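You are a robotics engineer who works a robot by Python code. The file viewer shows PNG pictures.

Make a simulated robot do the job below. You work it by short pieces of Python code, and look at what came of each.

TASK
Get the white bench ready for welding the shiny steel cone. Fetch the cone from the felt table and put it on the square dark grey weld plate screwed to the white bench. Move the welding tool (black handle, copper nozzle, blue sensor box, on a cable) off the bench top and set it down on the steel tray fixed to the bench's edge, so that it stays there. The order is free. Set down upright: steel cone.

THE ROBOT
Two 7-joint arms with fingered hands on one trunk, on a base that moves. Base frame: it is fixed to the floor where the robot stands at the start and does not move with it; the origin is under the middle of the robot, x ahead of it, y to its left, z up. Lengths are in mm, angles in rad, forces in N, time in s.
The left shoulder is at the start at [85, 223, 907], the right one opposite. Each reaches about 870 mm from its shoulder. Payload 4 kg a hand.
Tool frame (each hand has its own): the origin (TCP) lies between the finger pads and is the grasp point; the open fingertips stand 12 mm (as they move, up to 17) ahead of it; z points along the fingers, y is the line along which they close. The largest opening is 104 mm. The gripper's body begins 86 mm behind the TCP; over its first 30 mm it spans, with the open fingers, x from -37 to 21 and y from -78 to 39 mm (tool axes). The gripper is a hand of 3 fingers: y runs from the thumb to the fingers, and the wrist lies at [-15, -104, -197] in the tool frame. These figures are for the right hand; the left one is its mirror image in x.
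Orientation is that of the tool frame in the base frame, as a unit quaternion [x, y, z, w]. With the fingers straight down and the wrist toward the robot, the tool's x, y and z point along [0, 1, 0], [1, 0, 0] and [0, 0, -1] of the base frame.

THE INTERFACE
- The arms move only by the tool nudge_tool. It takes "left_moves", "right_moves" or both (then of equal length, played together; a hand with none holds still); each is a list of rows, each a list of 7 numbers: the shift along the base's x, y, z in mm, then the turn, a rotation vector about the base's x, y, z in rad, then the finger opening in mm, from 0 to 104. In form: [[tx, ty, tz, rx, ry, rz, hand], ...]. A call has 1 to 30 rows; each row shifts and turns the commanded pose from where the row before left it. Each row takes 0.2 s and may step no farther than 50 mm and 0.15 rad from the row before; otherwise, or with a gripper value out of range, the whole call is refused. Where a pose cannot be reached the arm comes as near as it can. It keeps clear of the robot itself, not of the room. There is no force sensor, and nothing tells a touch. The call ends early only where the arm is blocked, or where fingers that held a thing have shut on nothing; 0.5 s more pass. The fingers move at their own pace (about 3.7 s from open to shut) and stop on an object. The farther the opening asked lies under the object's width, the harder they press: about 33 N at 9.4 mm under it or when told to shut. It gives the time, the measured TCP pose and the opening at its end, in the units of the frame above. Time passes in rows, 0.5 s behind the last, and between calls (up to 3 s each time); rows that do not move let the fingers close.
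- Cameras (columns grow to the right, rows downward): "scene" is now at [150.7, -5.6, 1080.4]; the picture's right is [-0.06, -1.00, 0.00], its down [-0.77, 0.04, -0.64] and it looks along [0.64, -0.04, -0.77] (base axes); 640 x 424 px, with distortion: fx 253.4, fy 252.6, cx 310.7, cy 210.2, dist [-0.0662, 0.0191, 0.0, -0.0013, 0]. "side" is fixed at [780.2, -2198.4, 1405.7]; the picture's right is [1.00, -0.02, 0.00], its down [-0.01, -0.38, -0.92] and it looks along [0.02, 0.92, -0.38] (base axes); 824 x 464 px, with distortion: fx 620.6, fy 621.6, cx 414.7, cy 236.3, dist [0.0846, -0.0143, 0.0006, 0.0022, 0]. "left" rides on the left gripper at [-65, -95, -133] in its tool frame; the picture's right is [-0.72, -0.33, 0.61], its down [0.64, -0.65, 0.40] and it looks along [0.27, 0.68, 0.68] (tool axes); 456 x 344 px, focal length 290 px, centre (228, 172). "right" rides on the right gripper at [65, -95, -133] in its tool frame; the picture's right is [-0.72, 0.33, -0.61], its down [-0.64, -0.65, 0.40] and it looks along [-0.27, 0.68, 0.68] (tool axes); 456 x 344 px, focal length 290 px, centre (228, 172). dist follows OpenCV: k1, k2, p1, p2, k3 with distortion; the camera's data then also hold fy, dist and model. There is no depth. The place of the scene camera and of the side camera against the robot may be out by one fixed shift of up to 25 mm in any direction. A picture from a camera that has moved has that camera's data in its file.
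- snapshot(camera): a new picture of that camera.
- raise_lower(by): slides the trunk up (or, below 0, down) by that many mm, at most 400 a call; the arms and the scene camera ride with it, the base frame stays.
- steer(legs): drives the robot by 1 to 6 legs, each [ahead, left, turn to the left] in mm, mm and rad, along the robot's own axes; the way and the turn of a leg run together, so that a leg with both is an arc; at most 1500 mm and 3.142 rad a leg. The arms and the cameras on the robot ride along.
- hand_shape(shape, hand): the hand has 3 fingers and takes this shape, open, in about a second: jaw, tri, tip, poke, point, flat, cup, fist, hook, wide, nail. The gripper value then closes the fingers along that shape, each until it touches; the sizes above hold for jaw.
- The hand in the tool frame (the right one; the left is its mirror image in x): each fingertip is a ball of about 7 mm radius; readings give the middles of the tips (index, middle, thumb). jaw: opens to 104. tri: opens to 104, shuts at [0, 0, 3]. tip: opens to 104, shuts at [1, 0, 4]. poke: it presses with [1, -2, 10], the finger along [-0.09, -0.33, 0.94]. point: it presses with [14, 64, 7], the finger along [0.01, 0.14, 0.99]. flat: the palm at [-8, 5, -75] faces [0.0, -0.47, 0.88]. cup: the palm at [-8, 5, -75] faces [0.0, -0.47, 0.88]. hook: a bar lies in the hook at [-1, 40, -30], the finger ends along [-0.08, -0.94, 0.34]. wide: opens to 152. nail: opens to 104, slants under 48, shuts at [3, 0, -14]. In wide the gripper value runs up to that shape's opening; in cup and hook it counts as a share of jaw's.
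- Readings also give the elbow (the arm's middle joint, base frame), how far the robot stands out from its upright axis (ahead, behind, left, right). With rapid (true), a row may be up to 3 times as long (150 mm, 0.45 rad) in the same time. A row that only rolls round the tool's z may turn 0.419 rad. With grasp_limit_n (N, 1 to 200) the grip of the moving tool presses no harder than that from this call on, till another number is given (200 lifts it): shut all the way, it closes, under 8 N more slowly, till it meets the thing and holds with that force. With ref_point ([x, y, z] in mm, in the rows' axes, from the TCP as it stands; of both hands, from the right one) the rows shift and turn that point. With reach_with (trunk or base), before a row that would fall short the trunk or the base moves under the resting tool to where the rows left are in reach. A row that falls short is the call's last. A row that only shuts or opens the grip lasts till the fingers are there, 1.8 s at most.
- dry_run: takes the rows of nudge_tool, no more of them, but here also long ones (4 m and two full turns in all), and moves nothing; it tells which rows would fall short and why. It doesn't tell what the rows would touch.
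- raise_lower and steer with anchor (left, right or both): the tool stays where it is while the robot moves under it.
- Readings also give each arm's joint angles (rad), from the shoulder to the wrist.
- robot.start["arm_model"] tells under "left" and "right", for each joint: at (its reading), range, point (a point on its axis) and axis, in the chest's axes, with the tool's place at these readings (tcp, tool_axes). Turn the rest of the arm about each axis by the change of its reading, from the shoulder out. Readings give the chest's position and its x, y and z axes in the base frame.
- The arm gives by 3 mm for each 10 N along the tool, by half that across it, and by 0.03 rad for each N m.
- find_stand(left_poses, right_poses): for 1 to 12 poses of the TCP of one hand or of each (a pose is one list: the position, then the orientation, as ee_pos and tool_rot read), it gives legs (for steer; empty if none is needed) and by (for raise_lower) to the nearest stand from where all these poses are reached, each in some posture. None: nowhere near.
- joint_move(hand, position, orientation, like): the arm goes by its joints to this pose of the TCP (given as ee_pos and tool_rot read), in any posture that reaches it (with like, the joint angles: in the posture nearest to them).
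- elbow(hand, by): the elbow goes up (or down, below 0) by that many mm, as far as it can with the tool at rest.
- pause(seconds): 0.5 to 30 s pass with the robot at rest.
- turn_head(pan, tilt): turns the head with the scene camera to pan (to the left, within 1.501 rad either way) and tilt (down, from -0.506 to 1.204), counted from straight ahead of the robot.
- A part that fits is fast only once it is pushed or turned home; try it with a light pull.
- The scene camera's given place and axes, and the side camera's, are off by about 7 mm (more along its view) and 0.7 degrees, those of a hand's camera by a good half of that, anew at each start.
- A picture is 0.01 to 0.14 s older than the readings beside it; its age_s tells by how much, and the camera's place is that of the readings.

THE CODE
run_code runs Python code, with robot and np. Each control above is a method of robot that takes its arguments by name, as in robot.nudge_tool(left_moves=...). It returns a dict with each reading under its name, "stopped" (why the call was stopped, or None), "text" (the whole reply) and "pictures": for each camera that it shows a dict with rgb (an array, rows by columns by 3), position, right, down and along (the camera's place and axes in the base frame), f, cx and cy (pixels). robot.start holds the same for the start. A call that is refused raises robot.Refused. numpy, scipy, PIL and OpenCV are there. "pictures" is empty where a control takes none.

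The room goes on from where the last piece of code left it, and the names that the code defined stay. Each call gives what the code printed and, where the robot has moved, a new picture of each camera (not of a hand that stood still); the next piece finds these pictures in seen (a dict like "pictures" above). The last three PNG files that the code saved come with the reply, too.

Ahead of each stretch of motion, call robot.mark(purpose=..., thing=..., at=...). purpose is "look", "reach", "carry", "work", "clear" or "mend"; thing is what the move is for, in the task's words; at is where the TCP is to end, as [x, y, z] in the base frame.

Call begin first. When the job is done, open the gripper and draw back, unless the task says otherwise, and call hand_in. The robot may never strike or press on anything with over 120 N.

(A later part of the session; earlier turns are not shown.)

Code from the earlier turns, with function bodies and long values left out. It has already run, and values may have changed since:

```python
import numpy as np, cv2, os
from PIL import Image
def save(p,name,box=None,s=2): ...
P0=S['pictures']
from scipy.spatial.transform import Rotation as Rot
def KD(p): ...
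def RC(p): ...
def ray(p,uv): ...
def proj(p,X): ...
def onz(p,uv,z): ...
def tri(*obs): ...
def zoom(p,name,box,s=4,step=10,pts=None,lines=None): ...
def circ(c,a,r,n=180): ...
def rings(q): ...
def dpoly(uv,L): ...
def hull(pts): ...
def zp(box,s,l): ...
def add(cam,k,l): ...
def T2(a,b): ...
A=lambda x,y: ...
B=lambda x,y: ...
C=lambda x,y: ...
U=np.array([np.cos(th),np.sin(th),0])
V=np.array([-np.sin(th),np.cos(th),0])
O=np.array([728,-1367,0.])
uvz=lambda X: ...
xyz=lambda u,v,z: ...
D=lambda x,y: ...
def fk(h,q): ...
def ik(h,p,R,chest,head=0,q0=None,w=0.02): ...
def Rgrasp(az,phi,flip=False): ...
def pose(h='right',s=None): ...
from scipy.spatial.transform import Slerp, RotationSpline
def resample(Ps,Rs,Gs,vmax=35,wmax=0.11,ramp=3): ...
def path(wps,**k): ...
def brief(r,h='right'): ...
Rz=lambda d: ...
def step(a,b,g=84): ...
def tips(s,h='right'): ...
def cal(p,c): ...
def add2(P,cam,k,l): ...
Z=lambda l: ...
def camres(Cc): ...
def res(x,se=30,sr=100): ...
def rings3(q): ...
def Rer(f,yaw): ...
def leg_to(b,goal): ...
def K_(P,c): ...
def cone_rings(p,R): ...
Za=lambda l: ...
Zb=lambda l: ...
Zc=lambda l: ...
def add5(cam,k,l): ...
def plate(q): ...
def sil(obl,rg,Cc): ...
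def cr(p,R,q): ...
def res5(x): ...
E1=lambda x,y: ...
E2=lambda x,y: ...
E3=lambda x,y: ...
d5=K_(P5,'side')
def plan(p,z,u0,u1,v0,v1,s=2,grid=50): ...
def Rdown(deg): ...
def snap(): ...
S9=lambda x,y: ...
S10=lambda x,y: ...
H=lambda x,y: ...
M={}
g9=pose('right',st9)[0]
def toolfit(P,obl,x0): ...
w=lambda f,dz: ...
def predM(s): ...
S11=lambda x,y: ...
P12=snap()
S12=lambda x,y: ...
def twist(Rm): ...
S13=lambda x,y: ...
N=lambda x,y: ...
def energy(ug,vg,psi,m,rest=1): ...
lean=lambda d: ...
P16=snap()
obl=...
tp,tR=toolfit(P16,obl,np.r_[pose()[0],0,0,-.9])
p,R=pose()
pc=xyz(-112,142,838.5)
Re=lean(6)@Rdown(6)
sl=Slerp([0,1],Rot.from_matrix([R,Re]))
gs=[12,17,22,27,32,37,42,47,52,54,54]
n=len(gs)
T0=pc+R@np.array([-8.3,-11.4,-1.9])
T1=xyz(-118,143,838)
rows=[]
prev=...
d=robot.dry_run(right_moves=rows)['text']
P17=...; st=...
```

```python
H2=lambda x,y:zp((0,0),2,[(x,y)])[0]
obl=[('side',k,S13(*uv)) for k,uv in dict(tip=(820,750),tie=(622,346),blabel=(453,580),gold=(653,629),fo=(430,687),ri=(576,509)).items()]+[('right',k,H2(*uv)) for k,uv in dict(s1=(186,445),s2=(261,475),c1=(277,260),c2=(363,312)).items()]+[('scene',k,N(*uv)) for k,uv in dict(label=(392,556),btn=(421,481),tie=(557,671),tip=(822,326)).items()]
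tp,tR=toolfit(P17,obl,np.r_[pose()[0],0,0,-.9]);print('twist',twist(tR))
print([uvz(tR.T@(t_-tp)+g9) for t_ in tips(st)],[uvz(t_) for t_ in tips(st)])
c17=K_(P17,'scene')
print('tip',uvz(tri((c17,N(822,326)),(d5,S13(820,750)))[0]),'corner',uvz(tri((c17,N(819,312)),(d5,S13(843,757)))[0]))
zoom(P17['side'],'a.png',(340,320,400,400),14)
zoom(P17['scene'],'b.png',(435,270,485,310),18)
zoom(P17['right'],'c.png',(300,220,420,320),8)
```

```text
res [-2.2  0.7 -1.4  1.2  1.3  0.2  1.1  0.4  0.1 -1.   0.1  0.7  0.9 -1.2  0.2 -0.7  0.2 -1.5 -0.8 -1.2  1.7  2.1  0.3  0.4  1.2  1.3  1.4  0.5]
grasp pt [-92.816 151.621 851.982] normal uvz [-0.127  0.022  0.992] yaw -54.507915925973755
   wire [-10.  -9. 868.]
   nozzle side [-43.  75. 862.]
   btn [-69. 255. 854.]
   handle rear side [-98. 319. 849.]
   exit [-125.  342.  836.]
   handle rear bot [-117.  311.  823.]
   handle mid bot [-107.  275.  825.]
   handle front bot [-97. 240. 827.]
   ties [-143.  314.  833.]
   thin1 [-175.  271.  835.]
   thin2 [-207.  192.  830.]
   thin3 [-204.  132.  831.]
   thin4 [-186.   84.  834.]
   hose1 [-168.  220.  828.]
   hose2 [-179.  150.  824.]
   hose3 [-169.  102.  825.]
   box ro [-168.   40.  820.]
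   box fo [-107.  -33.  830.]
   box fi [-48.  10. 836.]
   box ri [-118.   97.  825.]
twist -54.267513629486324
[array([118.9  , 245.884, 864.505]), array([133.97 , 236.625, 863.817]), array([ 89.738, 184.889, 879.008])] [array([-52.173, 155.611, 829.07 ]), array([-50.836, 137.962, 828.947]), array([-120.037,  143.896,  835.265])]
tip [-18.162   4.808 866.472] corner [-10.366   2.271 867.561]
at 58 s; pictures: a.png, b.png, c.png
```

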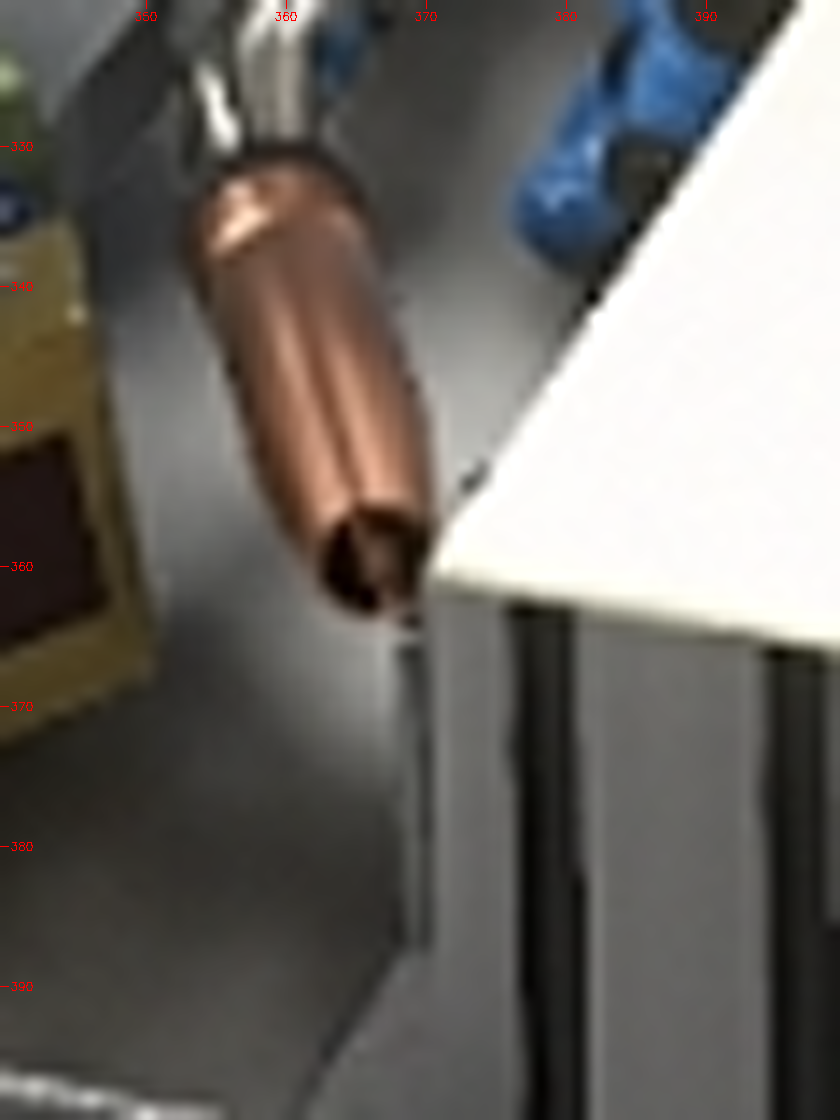

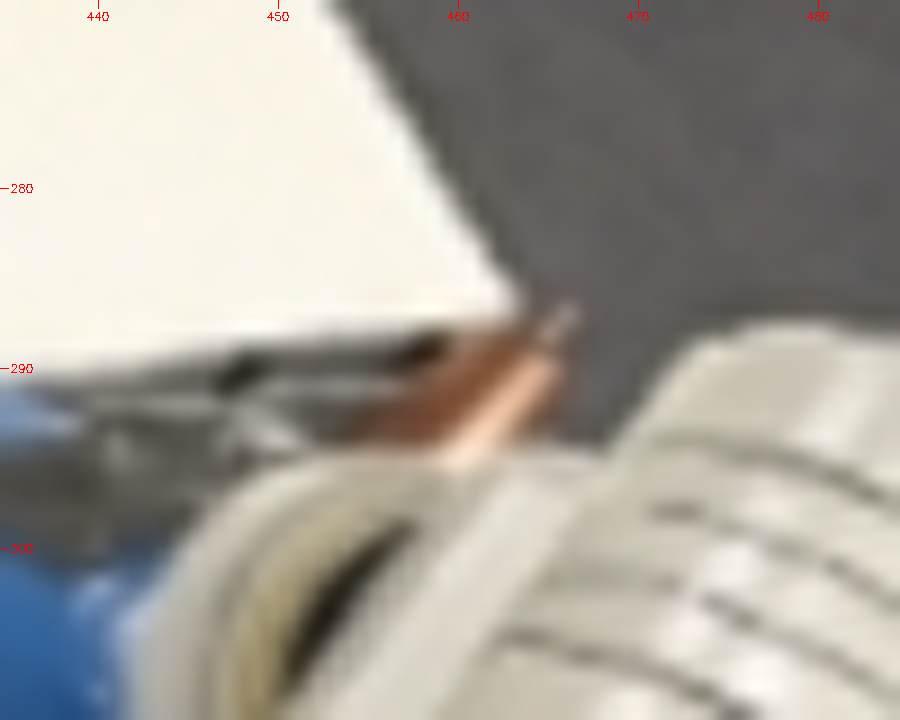

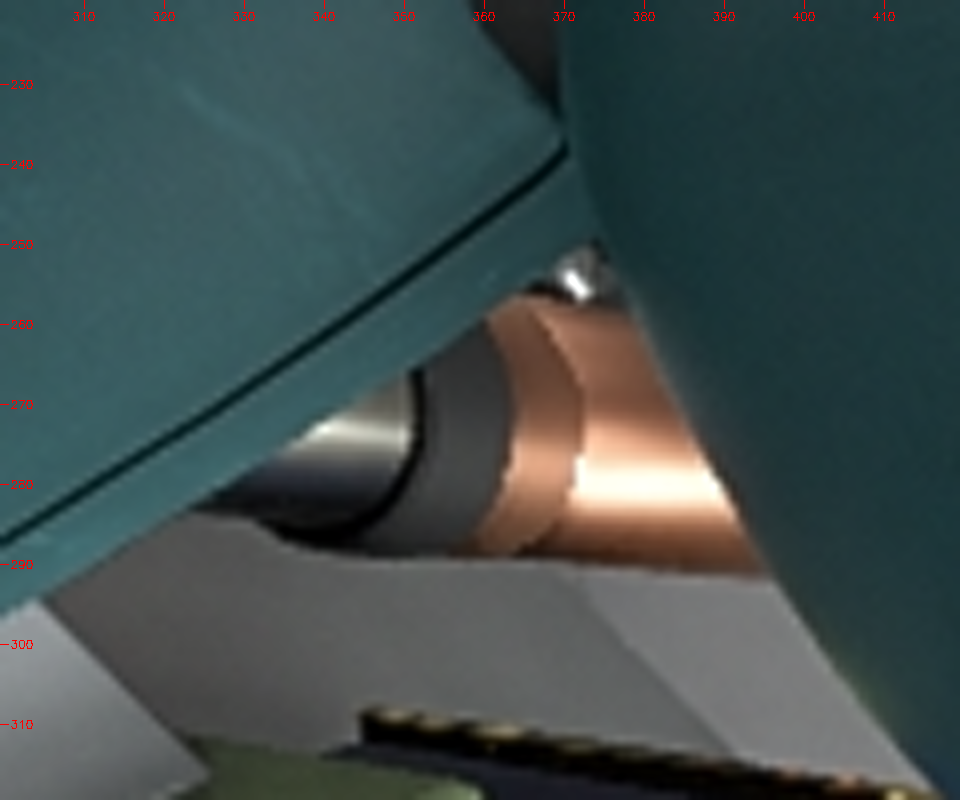

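```python
p,R=pose()
gb0=xyz(205,127.5,909);Rb0=Rdown(94.6)
gb=tR@(gb0-g9)+tp;Rb=tR@Rb0;nz=tR[:,2]
sl=Slerp([0,1],Rot.from_matrix([R,Rb]))
w1=p-7*U+[0,0,45];w2=p-9*U-14*V+[0,0,70]
rows=path([(p,R,54),(w1,R,56),(w2,sl(.12).as_matrix(),66),(gb+nz*30,Rb,82),(gb+nz*14,Rb,82)],vmax=22,wmax=.12,ramp=2)
print(len(rows),uvz(gb));d=robot.dry_run(right_moves=rows)['text'];print(d)
if d.startswith('every'):
    robot.mark(purpose='mend',thing='welding tool',at=[float(v) for v in gb])
    st=robot.nudge_tool(right_moves=rows);brief(st);print([uvz(tR.T@(t_-tp)+g9) for t_ in tips(st)])
    P18=snap();st18=st
    Mw=(np.array(list(M.values()))-g9)@tR.T+tp
    zoom(K_(P18,'right'),'a.png',(0,0,456,344),3,20,pts=np.vstack([tips(st),Mw]))
    zoom(K_(P18,'side'),'b.png',(230,235,460,410),6,pts=np.vstack([tips(st),Mw]))
```

```text
11 [-103.47    17.551  870.493]
every row is in reach
right fingertips at the last pose, as now bent (base frame): [[664.0, -1301.0, 882.0], [670.0, -1317.0, 884.0], [602.0, -1333.0, 878.0]]
t 61.1 stopped None
  right_ee_pos [633.4, -1320.7, 882.5]
  right_tool_rot [0.557, 0.828, 0.005, 0.064]
  right_grip_width 81.9
  right_fingertips [[5.8, 48.6, 3.8], [-10.5, 48.1, 4.3], [-0.3, -49.7, 2.8]]
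  right_joint angles [-0.438, 1.382, -0.084, 1.773, 1.946, -0.531, -1.089]
  right_elbow [250.6, -1272.6, 1221.7]
  robot x, y, heading [389.3, -754.1, -0.302]
  chest position [385.4, -756.6, 1280.0]
[array([198.349, 174.317, 916.99 ]), array([214.64 , 175.074, 916.513]), array([212.008,  76.784, 918.301])]
at 61 s; pictures: scene, right, side, a.png, b.png
```

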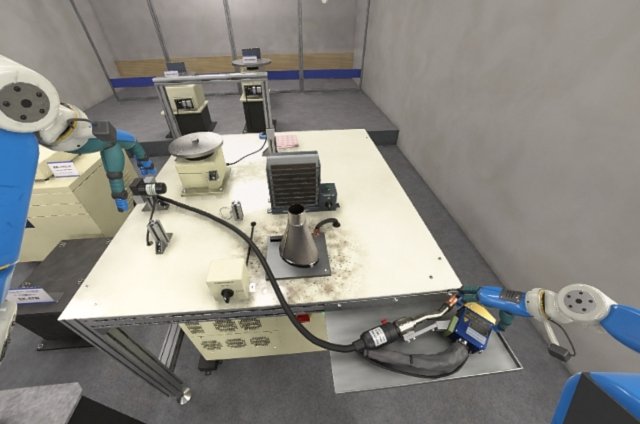

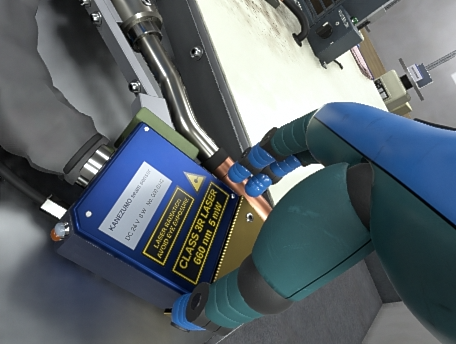

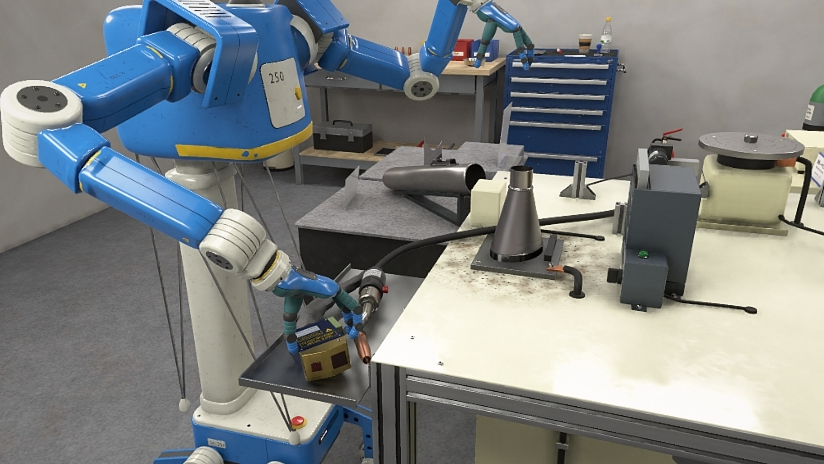

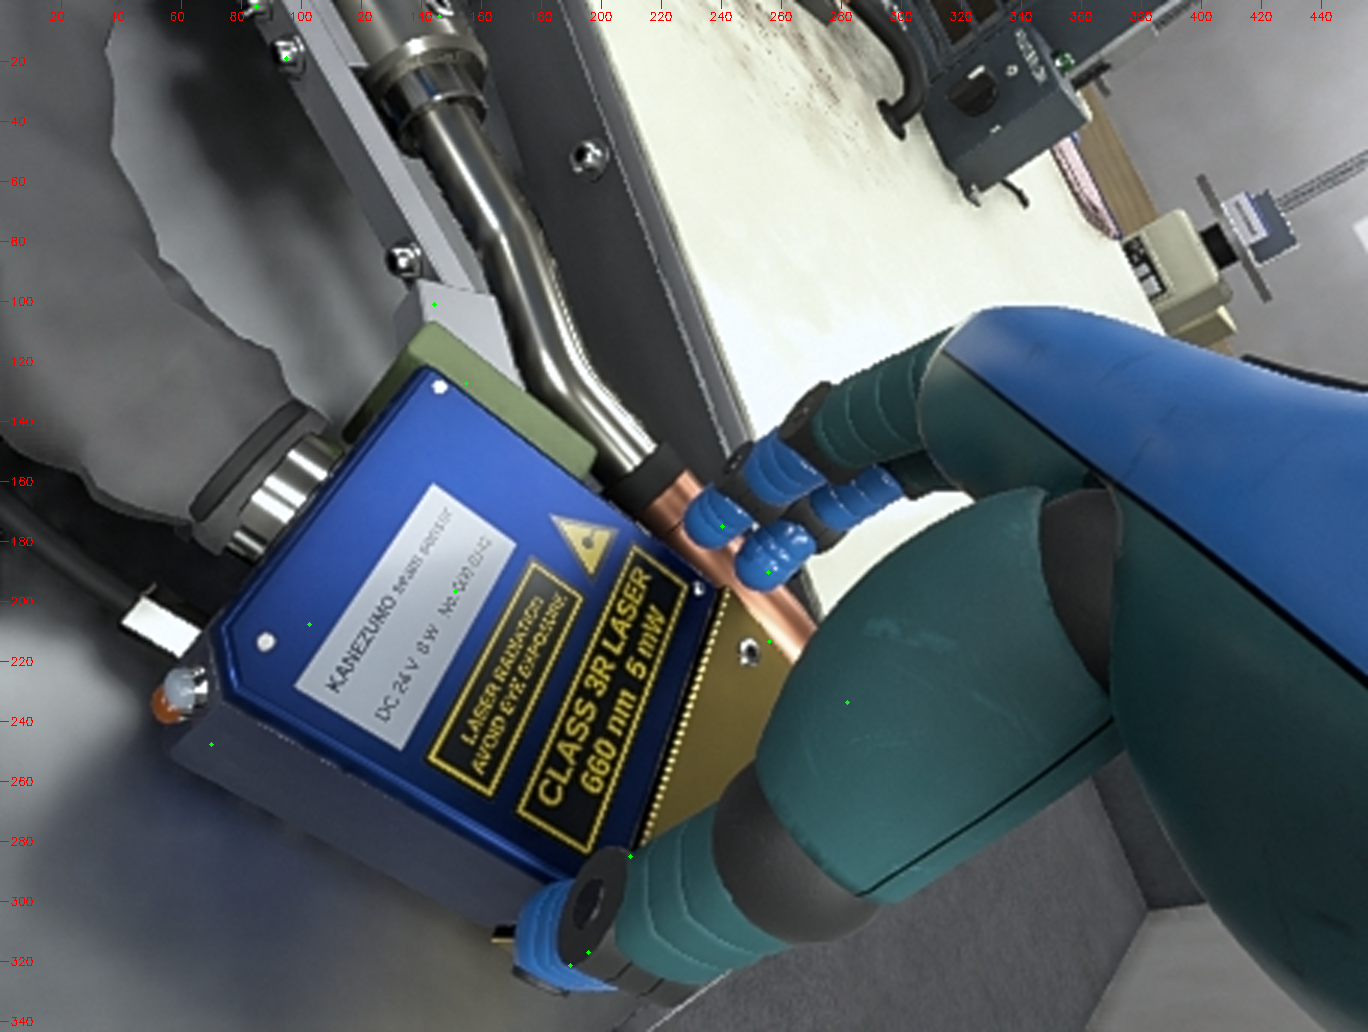

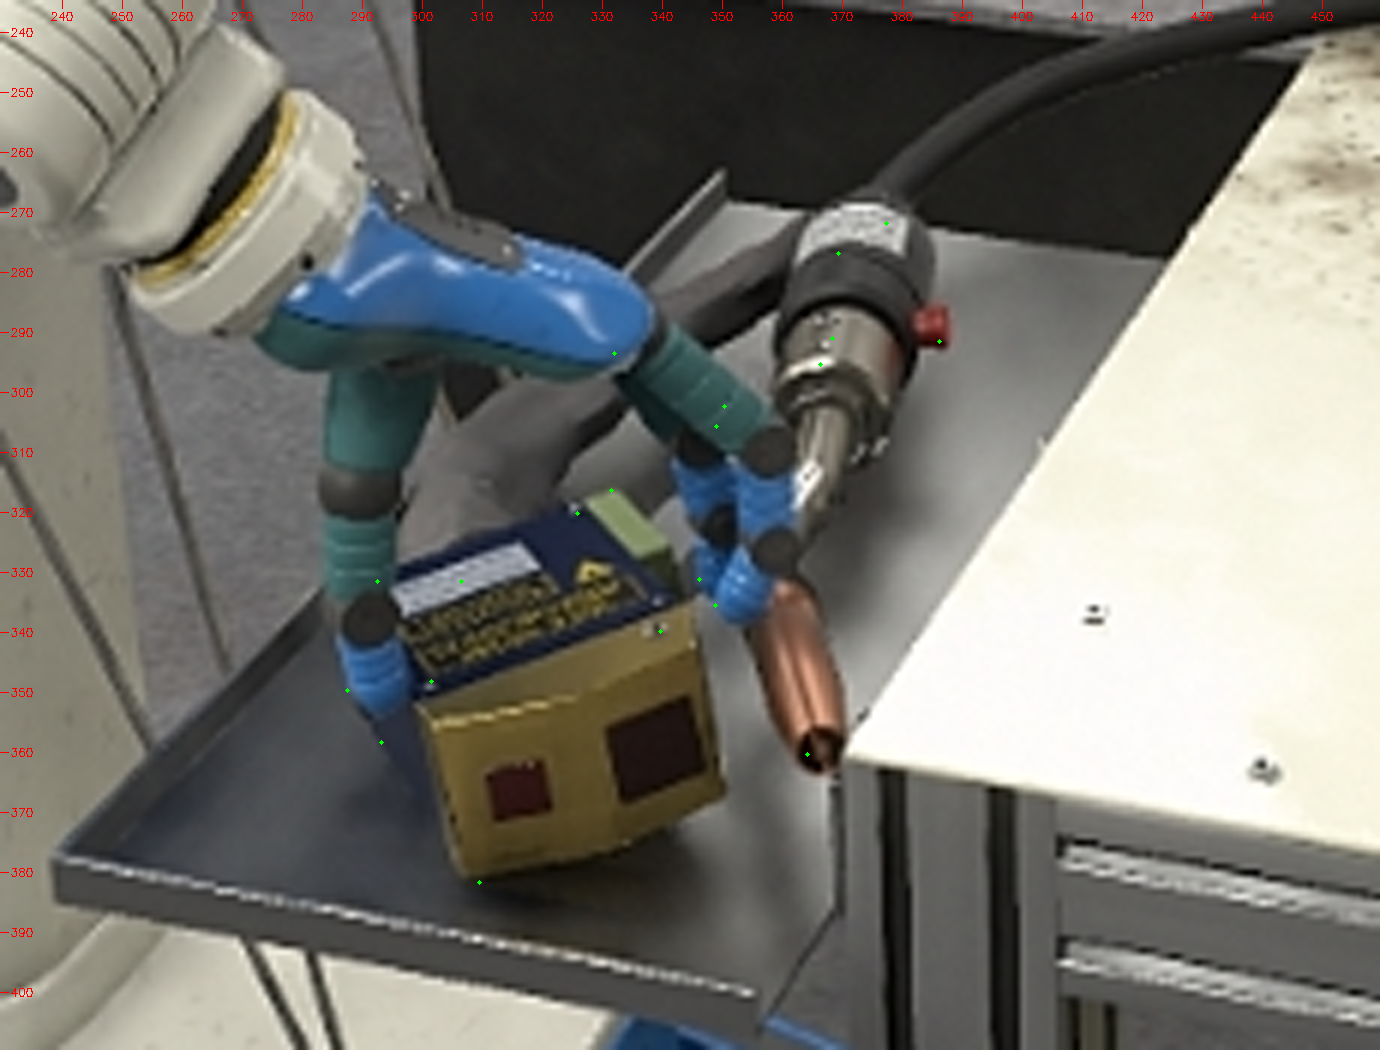

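```python
H3=lambda x,y:zp((0,0),3,[(x,y)])[0]
p,R=pose();h18=K_(P18,'right')
off=np.array(S13(740,604))-proj(d5,tips(st)[1])[0];print('side offset',off,np.array(S13(385,693))-proj(d5,tips(st)[2])[0])
for k,a,b in[('ri',(440,386),(576,509)),('fi',(698,589),(657,600)),('gold',(750,651),(653,629)),('label i-f',(517,543),(539,568)),('label i-r',(435,484),(525,541))]:
    for o in(0,1):
        X,e=tri((h18,H3(*a)),(d5,np.array(S13(*b))-o*off));print(k,o,(R.T@(X-p)).round(1),e[0].round(1))
o_,_=ray(h18,(0,0))
for zt in(4,8):
    print(zt,[(k,(lambda d:(R.T@(o_-p)+d*(zt-(R.T@(o_-p))[2])/d[2]).round(1))(R.T@ray(h18,H3(*a))[1])) for k,a in dict(ri=(440,386),ro=(265,642),fi=(698,589),outer1=(240,712),outer2=(540,895),inner=(690,560),greenf=(595,460)).items()])
```

```text
side offset [ 4.131 -0.18 ] [6.401 0.505]
ri 0 [73.  29.9  6.6] 2.0
ri 1 [72.5 24.1  3.1] 0.0
fi 0 [ 3.3 34.1  6.5] 2.2
fi 1 [ 4.7 29.1  4.1] 0.2
gold 0 [-14.   28.4   5.3] 1.7
gold 1 [-12.2  23.8   3.1] 0.3
label i-f 0 [42.8 11.4  6.3] 1.7
label i-f 1 [43.2  6.4  3.3] 0.5
label i-r 0 [61.7 11.4  6.8] 2.6
label i-r 1 [61.6  6.2  3.5] 0.4
4 [('ri', array([72.5, 24.9,  4. ])), ('ro', array([ 65.8, -35.4,   4. ])), ('fi', array([ 4.8, 28.8,  4. ])), ('outer1', array([ 62.2, -45.6,   4. ])), ('outer2', array([  8.7, -43.1,   4. ])), ('inner', array([ 9.4, 33.8,  4. ])), ('greenf', array([39.2, 37.6,  4. ]))]
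8 [('ri', array([72.7, 28.5,  8. ])), ('ro', array([ 65.8, -33.7,   8. ])), ('fi', array([ 2.8, 32.5,  8. ])), ('outer1', array([ 62. , -44.2,   8. ])), ('outer2', array([  6.9, -41.6,   8. ])), ('inner', array([ 7.6, 37.6,  8. ])), ('greenf', array([38.4, 41.5,  8. ]))]
at 61 s; pictures: none, as the robot has not moved
```

```python
p,R=pose()
pg2=p+R@[2,-4.5,11]
rows=path([(p,R,84),(p+R@[1,-4,3],R,84),(pg2,R,84)],vmax=6,ramp=1)+[[0,0,0,0,0,0,55]]
st=robot.nudge_tool(right_moves=rows);brief(st)
gbt=Rz(-58.5)@(gb0-g9)+xyz(-95,148,g9[2]-50.5);dd=gbt-gb;dRr=Rz(-58.5)@tR.T
print('shift',uvz(O+dd),Rot.from_matrix(dRr).as_rotvec())
if st['stopped'] is None and 60<st['right_grip_width']<78:
    p,R=pose();sl=Slerp([0,1],Rot.from_matrix([R,Rz(-2)@dRr@R]))
    dd=dd-2*U
    rows=path([(p,R,55),(p+dd*[1,1,0]-2*U+[0,0,1],sl(.3).as_matrix(),55),(p+dd,sl(1).as_matrix(),55)],vmax=6,wmax=.04,ramp=2)
    robot.mark(purpose='mend',thing='welding tool',at=[float(v) for v in p+dd])
    st=robot.nudge_tool(right_moves=rows);brief(st);print(p+dd)
P19=snap();st19=st
zoom(K_(P19,'side'),'b.png',(230,235,460,410),6,pts=tips(st))
zoom(K_(P19,'scene'),'c.png',(300,225,540,405),5,20,pts=tips(st))
```

```text
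t 63.2 stopped None
  right_ee_pos [629.5, -1318.7, 872.5]
  right_tool_rot [0.557, 0.828, 0.005, 0.064]
  right_grip_width 71.2
  right_fingertips [[5.6, 41.8, 3.5], [-11.2, 44.8, 3.6], [-0.3, -41.7, 3.0]]
  right_joint angles [-0.433, 1.354, -0.096, 1.756, 1.937, -0.532, -1.112]
  right_elbow [247.3, -1273.8, 1215.5]
  robot x, y, heading [389.3, -754.1, -0.302]
  chest position [385.7, -756.7, 1280.0]
shift [ -9.839  -3.031 -11.993] [ 0.065  0.112 -0.074]
t 65.1 stopped None
  right_ee_pos [623.6, -1320.6, 863.3]
  right_tool_rot [0.597, 0.802, 0.001, 0.007]
  right_grip_width 65.9
  right_fingertips [[5.6, 41.8, 3.5], [-11.3, 45.8, 4.3], [-4.8, -41.7, 2.7]]
  right_joint angles [-0.377, 1.41, -0.185, 1.74, 1.899, -0.534, -0.916]
  right_elbow [257.9, -1282.5, 1224.4]
  robot x, y, heading [389.3, -754.1, -0.302]
  chest position [388.9, -754.4, 1280.7]
[  617.304 -1317.924   860.507]
at 65 s; pictures: scene, right, side, b.png, c.png
```

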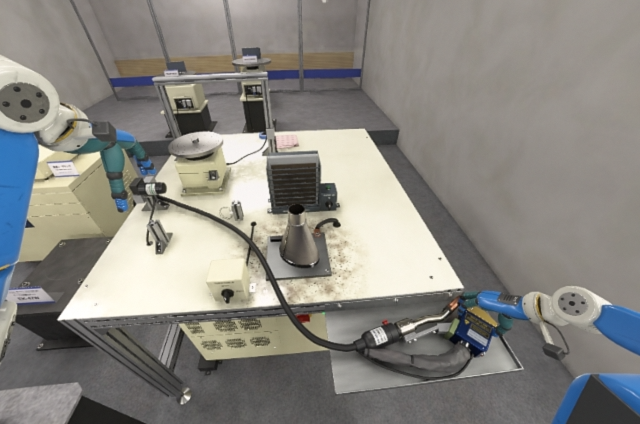

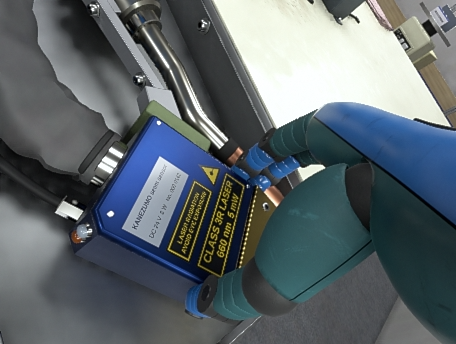

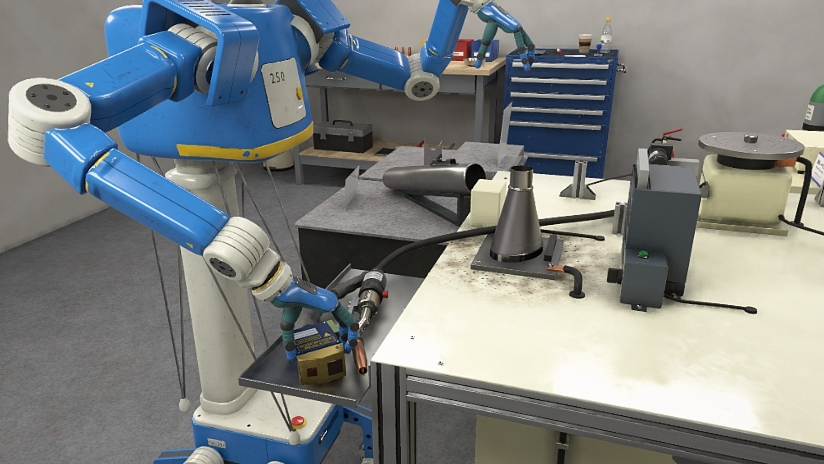

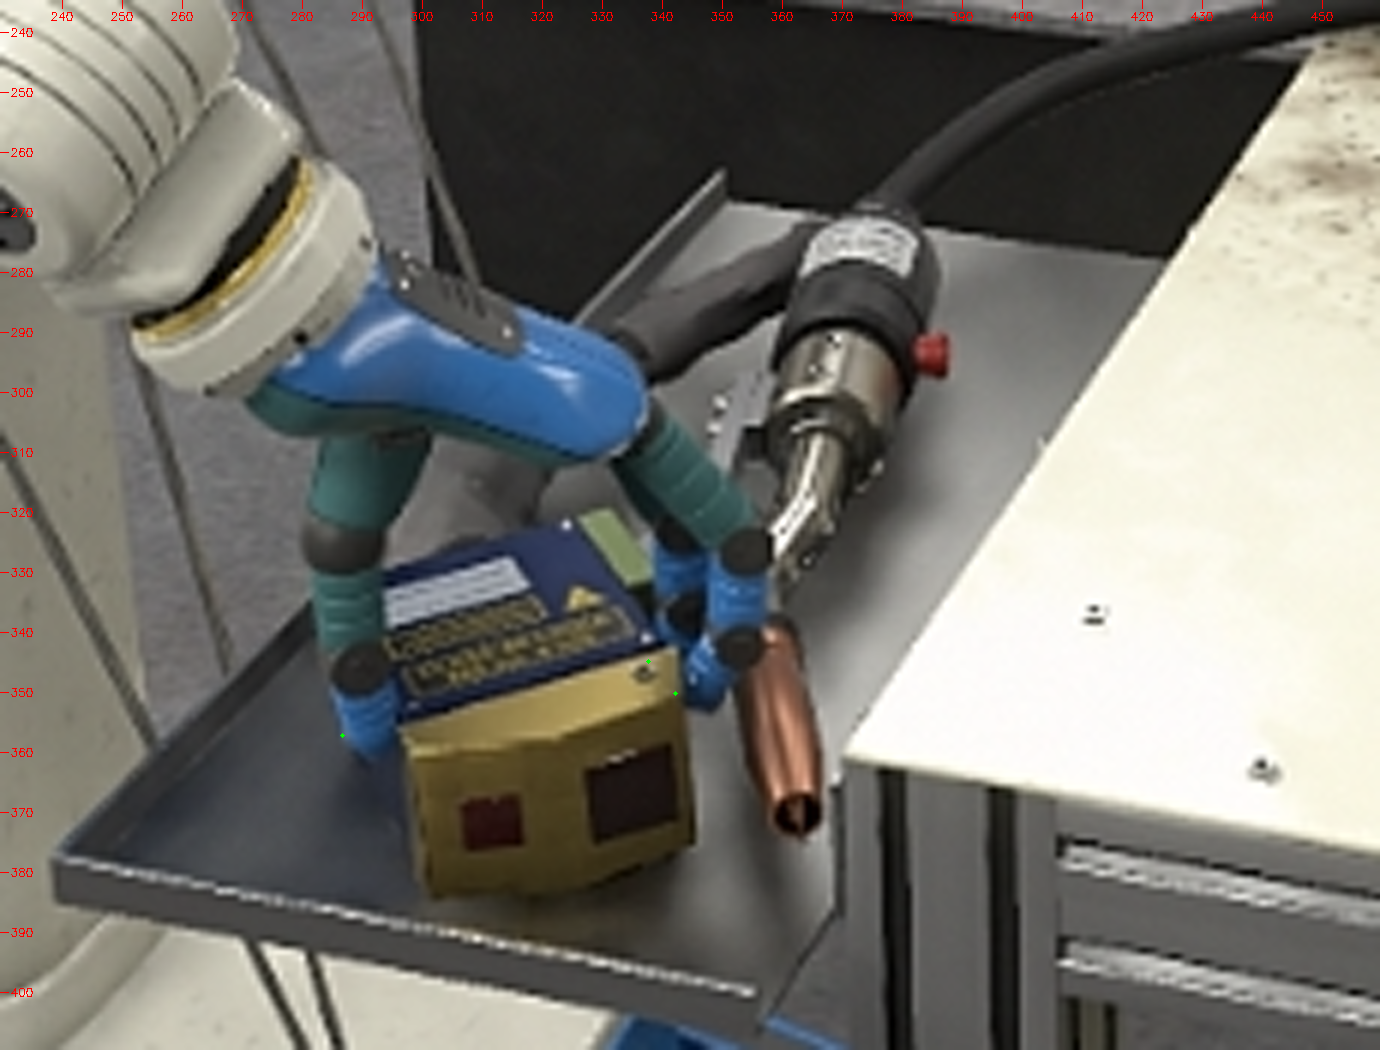

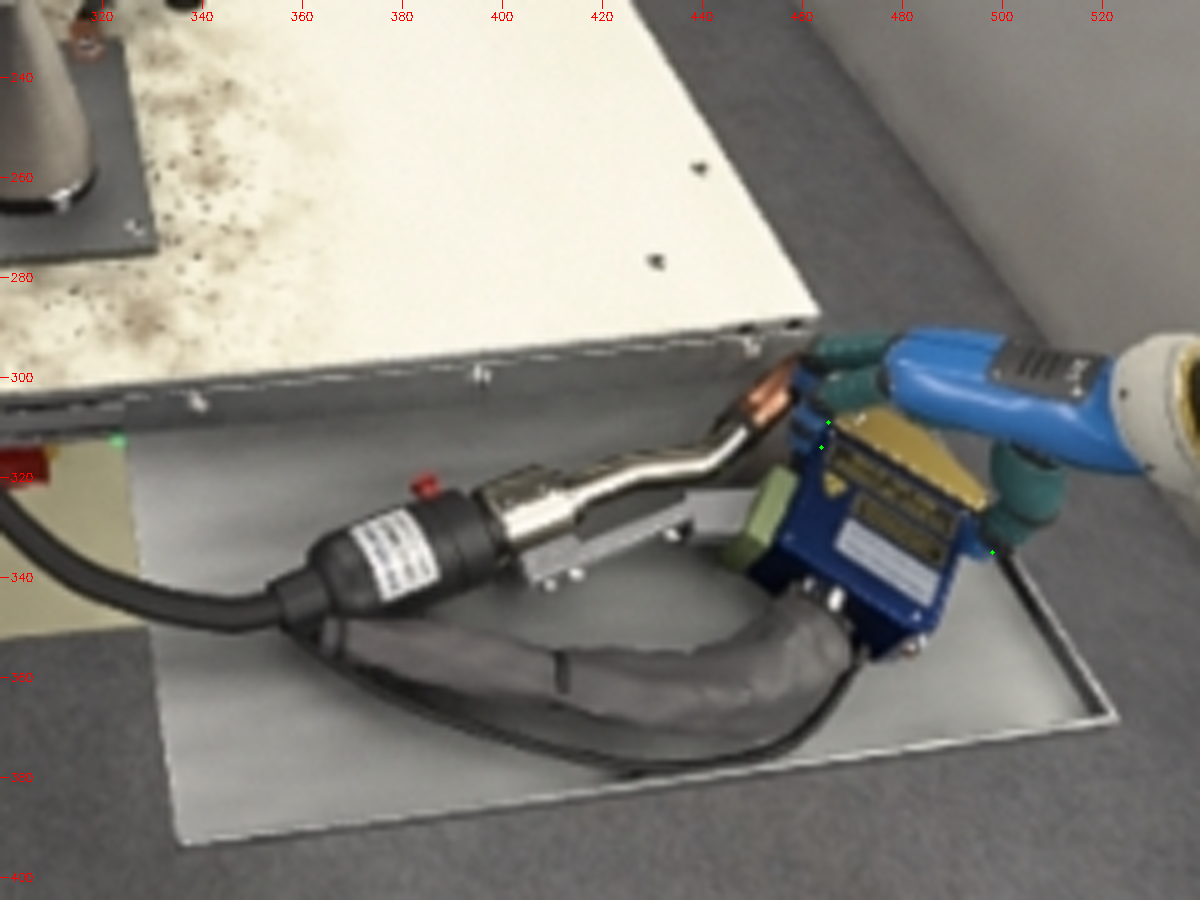

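```python
p,R=pose();pe=p+[0,0,170]-25*U-10*V
rows=[[*map(float,3*U+[0,0,1.5]),0,0,0,86],[0,0,0,0,0,0,86],[0,0,0,0,0,0,86],[0,0,0,0,0,0,86]]+path([(p,R,86),(p+[0,0,35],R,86),(pe,R,104)],vmax=30,ramp=4)
d=robot.dry_run(right_moves=rows)['text'];print(d)
if d.startswith('every'):
    robot.mark(purpose='clear',thing='welding tool',at=[float(v) for v in pe])
    st=robot.nudge_tool(right_moves=rows);brief(st)
P20=snap();st20=st
zoom(K_(P20,'side'),'b.png',(230,235,460,410),6)
zoom(K_(P20,'scene'),'c.png',(300,225,540,405),5,20)
zoom(K_(P20,'scene'),'a.png',(190,180,360,320),7,20)
```

```text
every row is in reach
right fingertips at the last pose, as now bent (base frame): [[633.0, -1304.0, 1028.0], [642.0, -1319.0, 1028.0], [556.0, -1338.0, 1029.0]]
t 69.0 stopped None
  right_ee_pos [596.3, -1321.3, 1032.1]
  right_tool_rot [0.601, 0.799, 0.001, 0.003]
  right_grip_width 102.7
  right_fingertips [[5.5, 53.9, 3.4], [-11.5, 59.0, 4.0], [0.3, -59.4, 2.6]]
  right_joint angles [-0.846, 1.388, 0.641, 1.965, 1.88, -0.899, -0.702]
  right_elbow [197.9, -1252.8, 1275.1]
  robot x, y, heading [389.3, -754.1, -0.302]
  chest position [386.3, -754.8, 1284.0]
at 69 s; pictures: scene, right, side, b.png, c.png, a.png
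```

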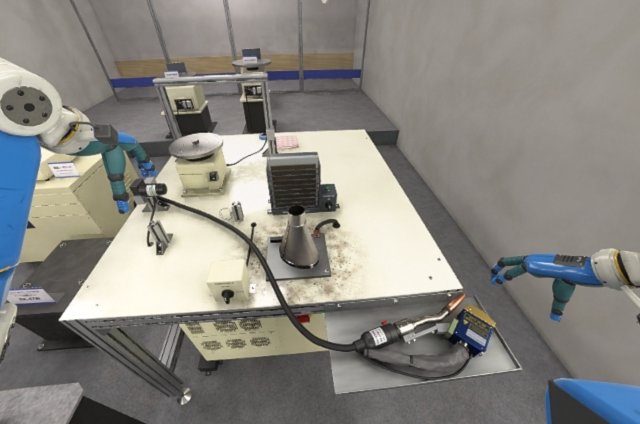

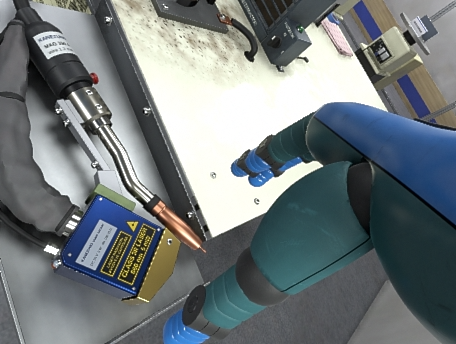

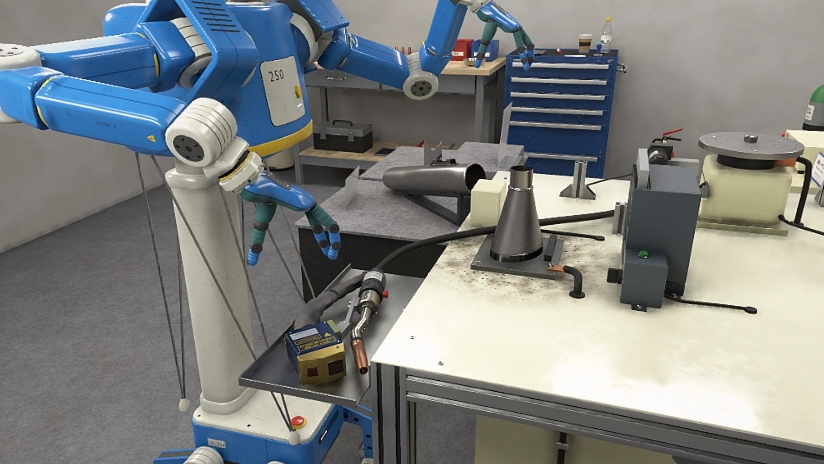

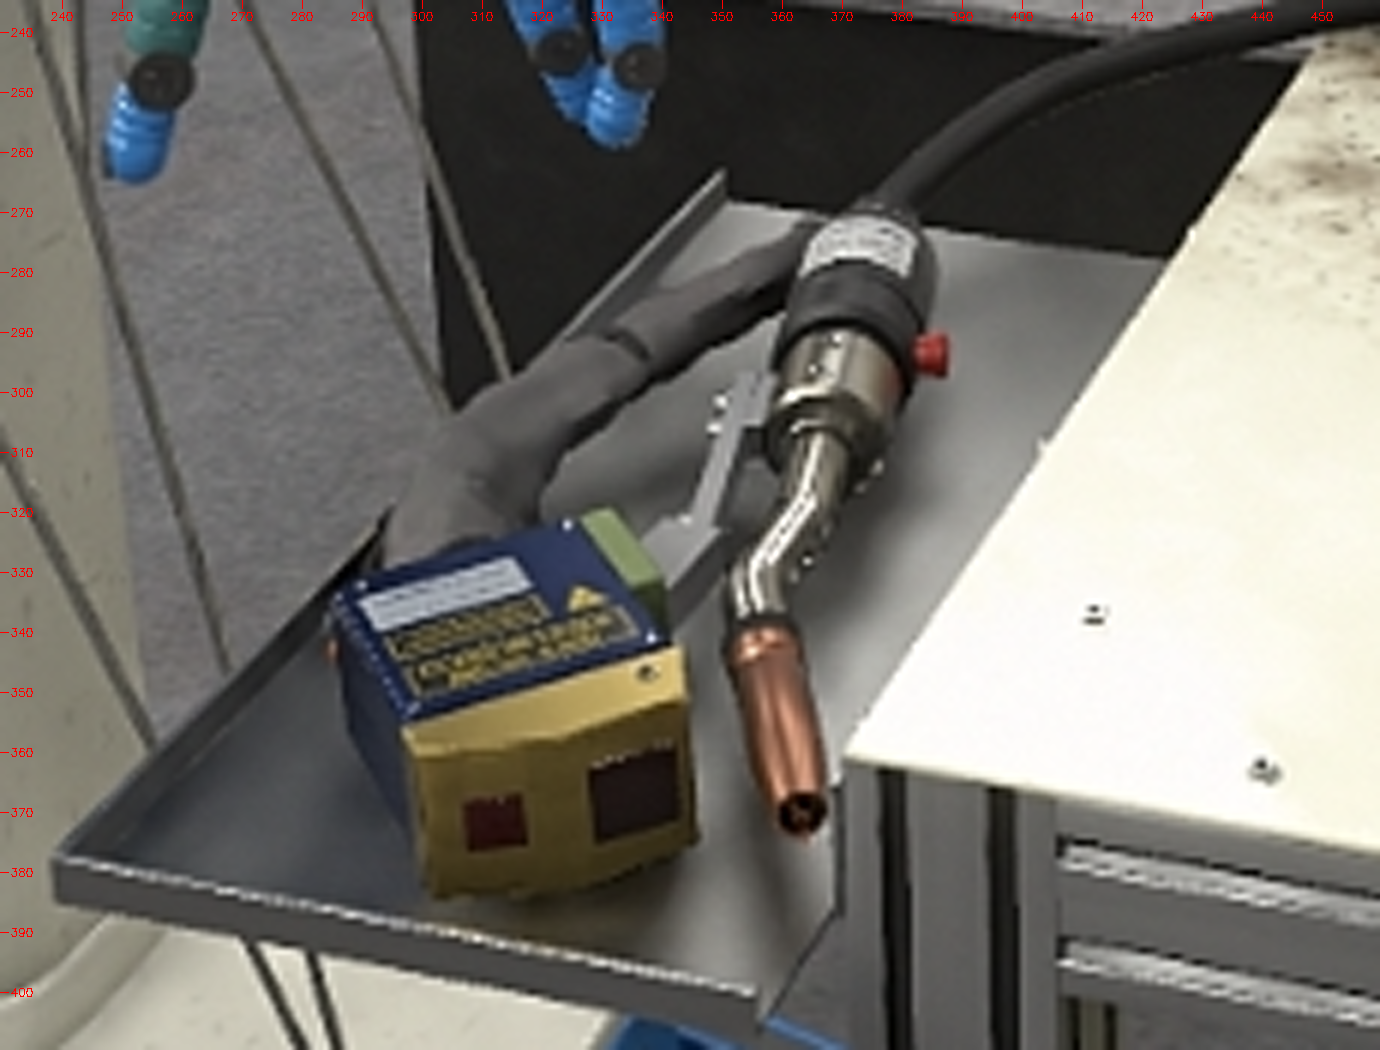

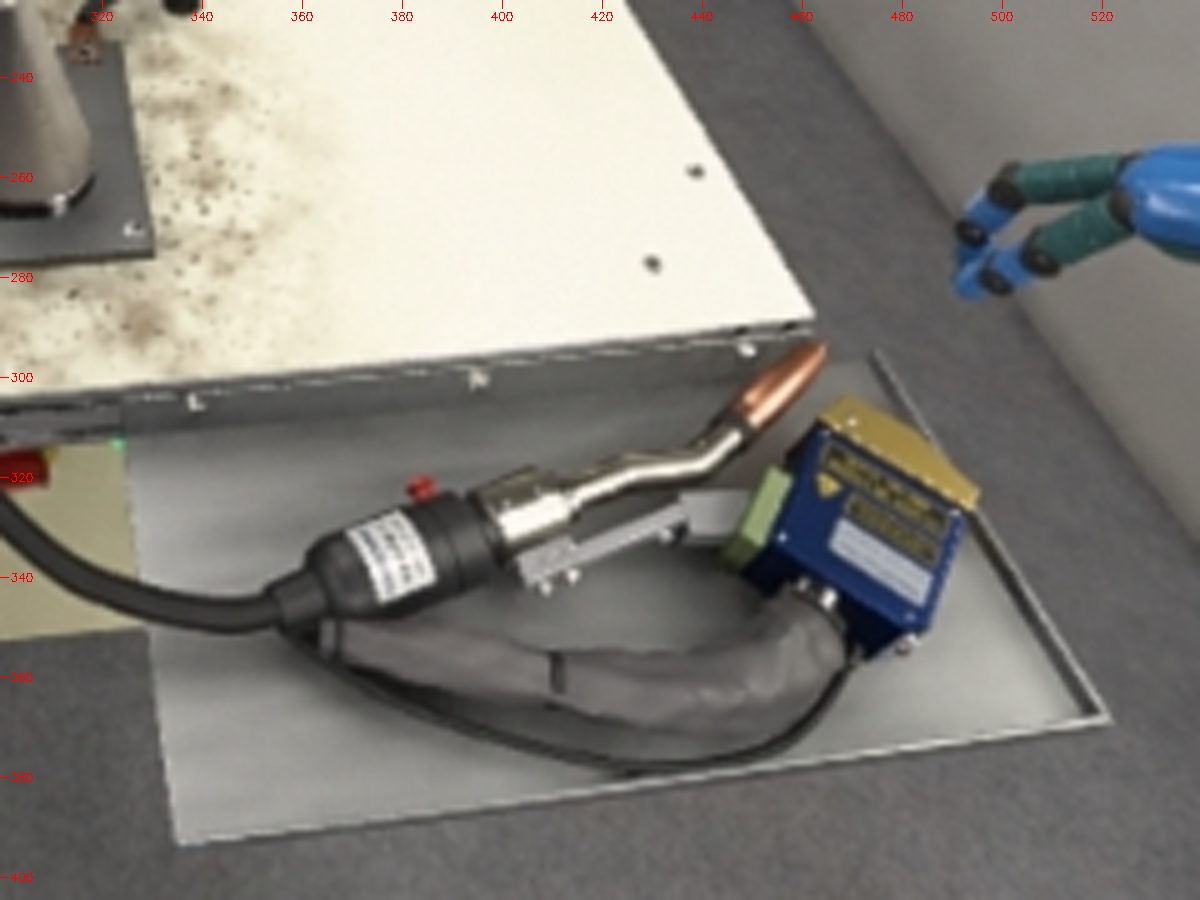

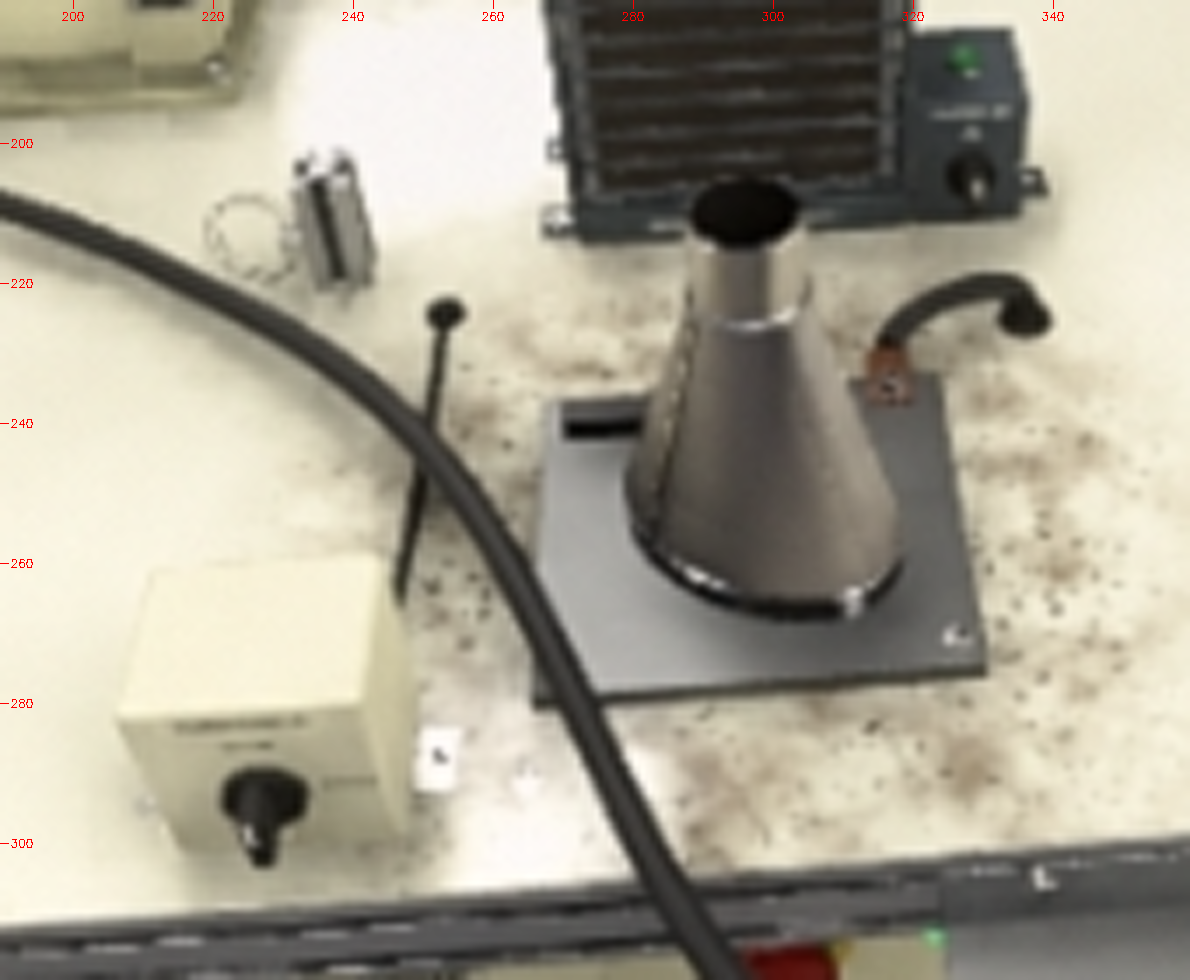

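```python
st=robot.pause(seconds=4);P21=snap()
g=lambda P,b:cv2.cvtColor(P['side']['rgb'][b[1]:b[3],b[0]:b[2]],cv2.COLOR_RGB2GRAY).astype(np.float32)
for k,Pa,b in[('tool box',P20,(285,320,375,385)),('handle',P20,(350,262,395,312)),('cone since release',P12,(500,160,545,205)),('pipe since start',P0,(405,140,485,195))]:
    a_=g(Pa,b);print(k,np.round(cv2.phaseCorrelate(a_,g(P21,b))[0],2)-np.round(cv2.phaseCorrelate(a_,a_)[0],2))
obl=[('side',k,S13(*uv)) for k,uv in dict(tip=(801,812),tie=(625,342),blabel=(445,594),gold=(648,673),fo=(412,707),ri=(568,524),ro=(363,584)).items()]+[('scene',k,N(*uv)) for k,uv in dict(label=(392,557),btn=(421,487),tie=(557,671),tip=(821,350),ri=(782,537),ro=(910,615)).items()]
tp,tR=toolfit(P20,obl,np.r_[xyz(-95,148,842),0,0,-1])
Image.fromarray(np.hstack([cv2.resize(P['side']['rgb'][130:250,290:540],None,fx=3,fy=3,interpolation=cv2.INTER_CUBIC) for P in(P0,P21)])).save('a.png')
zoom(P21['right'],'b.png',(0,0,280,344),3,20)
```

```text
tool box [0.01 0.  ]
handle [ 0.03 -0.01]
cone since release [0.05 0.02]
pipe since start [ 0.03 -0.04]
res [-2.5 -0.3 -1.  -0.3  1.4  0.1 -0.  -0.4  0.9 -0.2  0.8  0.5  1.1  0.4  1.1  0.4 -0.1 -0.5  0.1  0.7  0.6  1.   0.  -0.7 -0.6 -0.5]
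grasp pt [-93.826 150.764 847.501] normal uvz [-0.048 -0.012  0.999] yaw -56.14618891898521
   wire [-16. -12. 851.]
   nozzle side [-46.  73. 851.]
   btn [-66. 253. 852.]
   handle rear side [-94. 318. 851.]
   exit [-120.  342.  841.]
   handle rear bot [-115.  312.  826.]
   handle mid bot [-106.  275.  826.]
   handle front bot [-97. 240. 826.]
   ties [-140.  316.  839.]
   thin1 [-173.  273.  842.]
   thin2 [-208.  196.  836.]
   thin3 [-207.  136.  835.]
   thin4 [-190.   87.  835.]
   hose1 [-168.  222.  832.]
   hose2 [-182.  153.  826.]
   hose3 [-173.  104.  825.]
   box ro [-175.   43.  818.]
   box fo [-115.  -32.  820.]
   box fi [-55.   9. 823.]
   box ri [-123.   98.  821.]
at 73 s; pictures: scene, side, a.png, b.png
```

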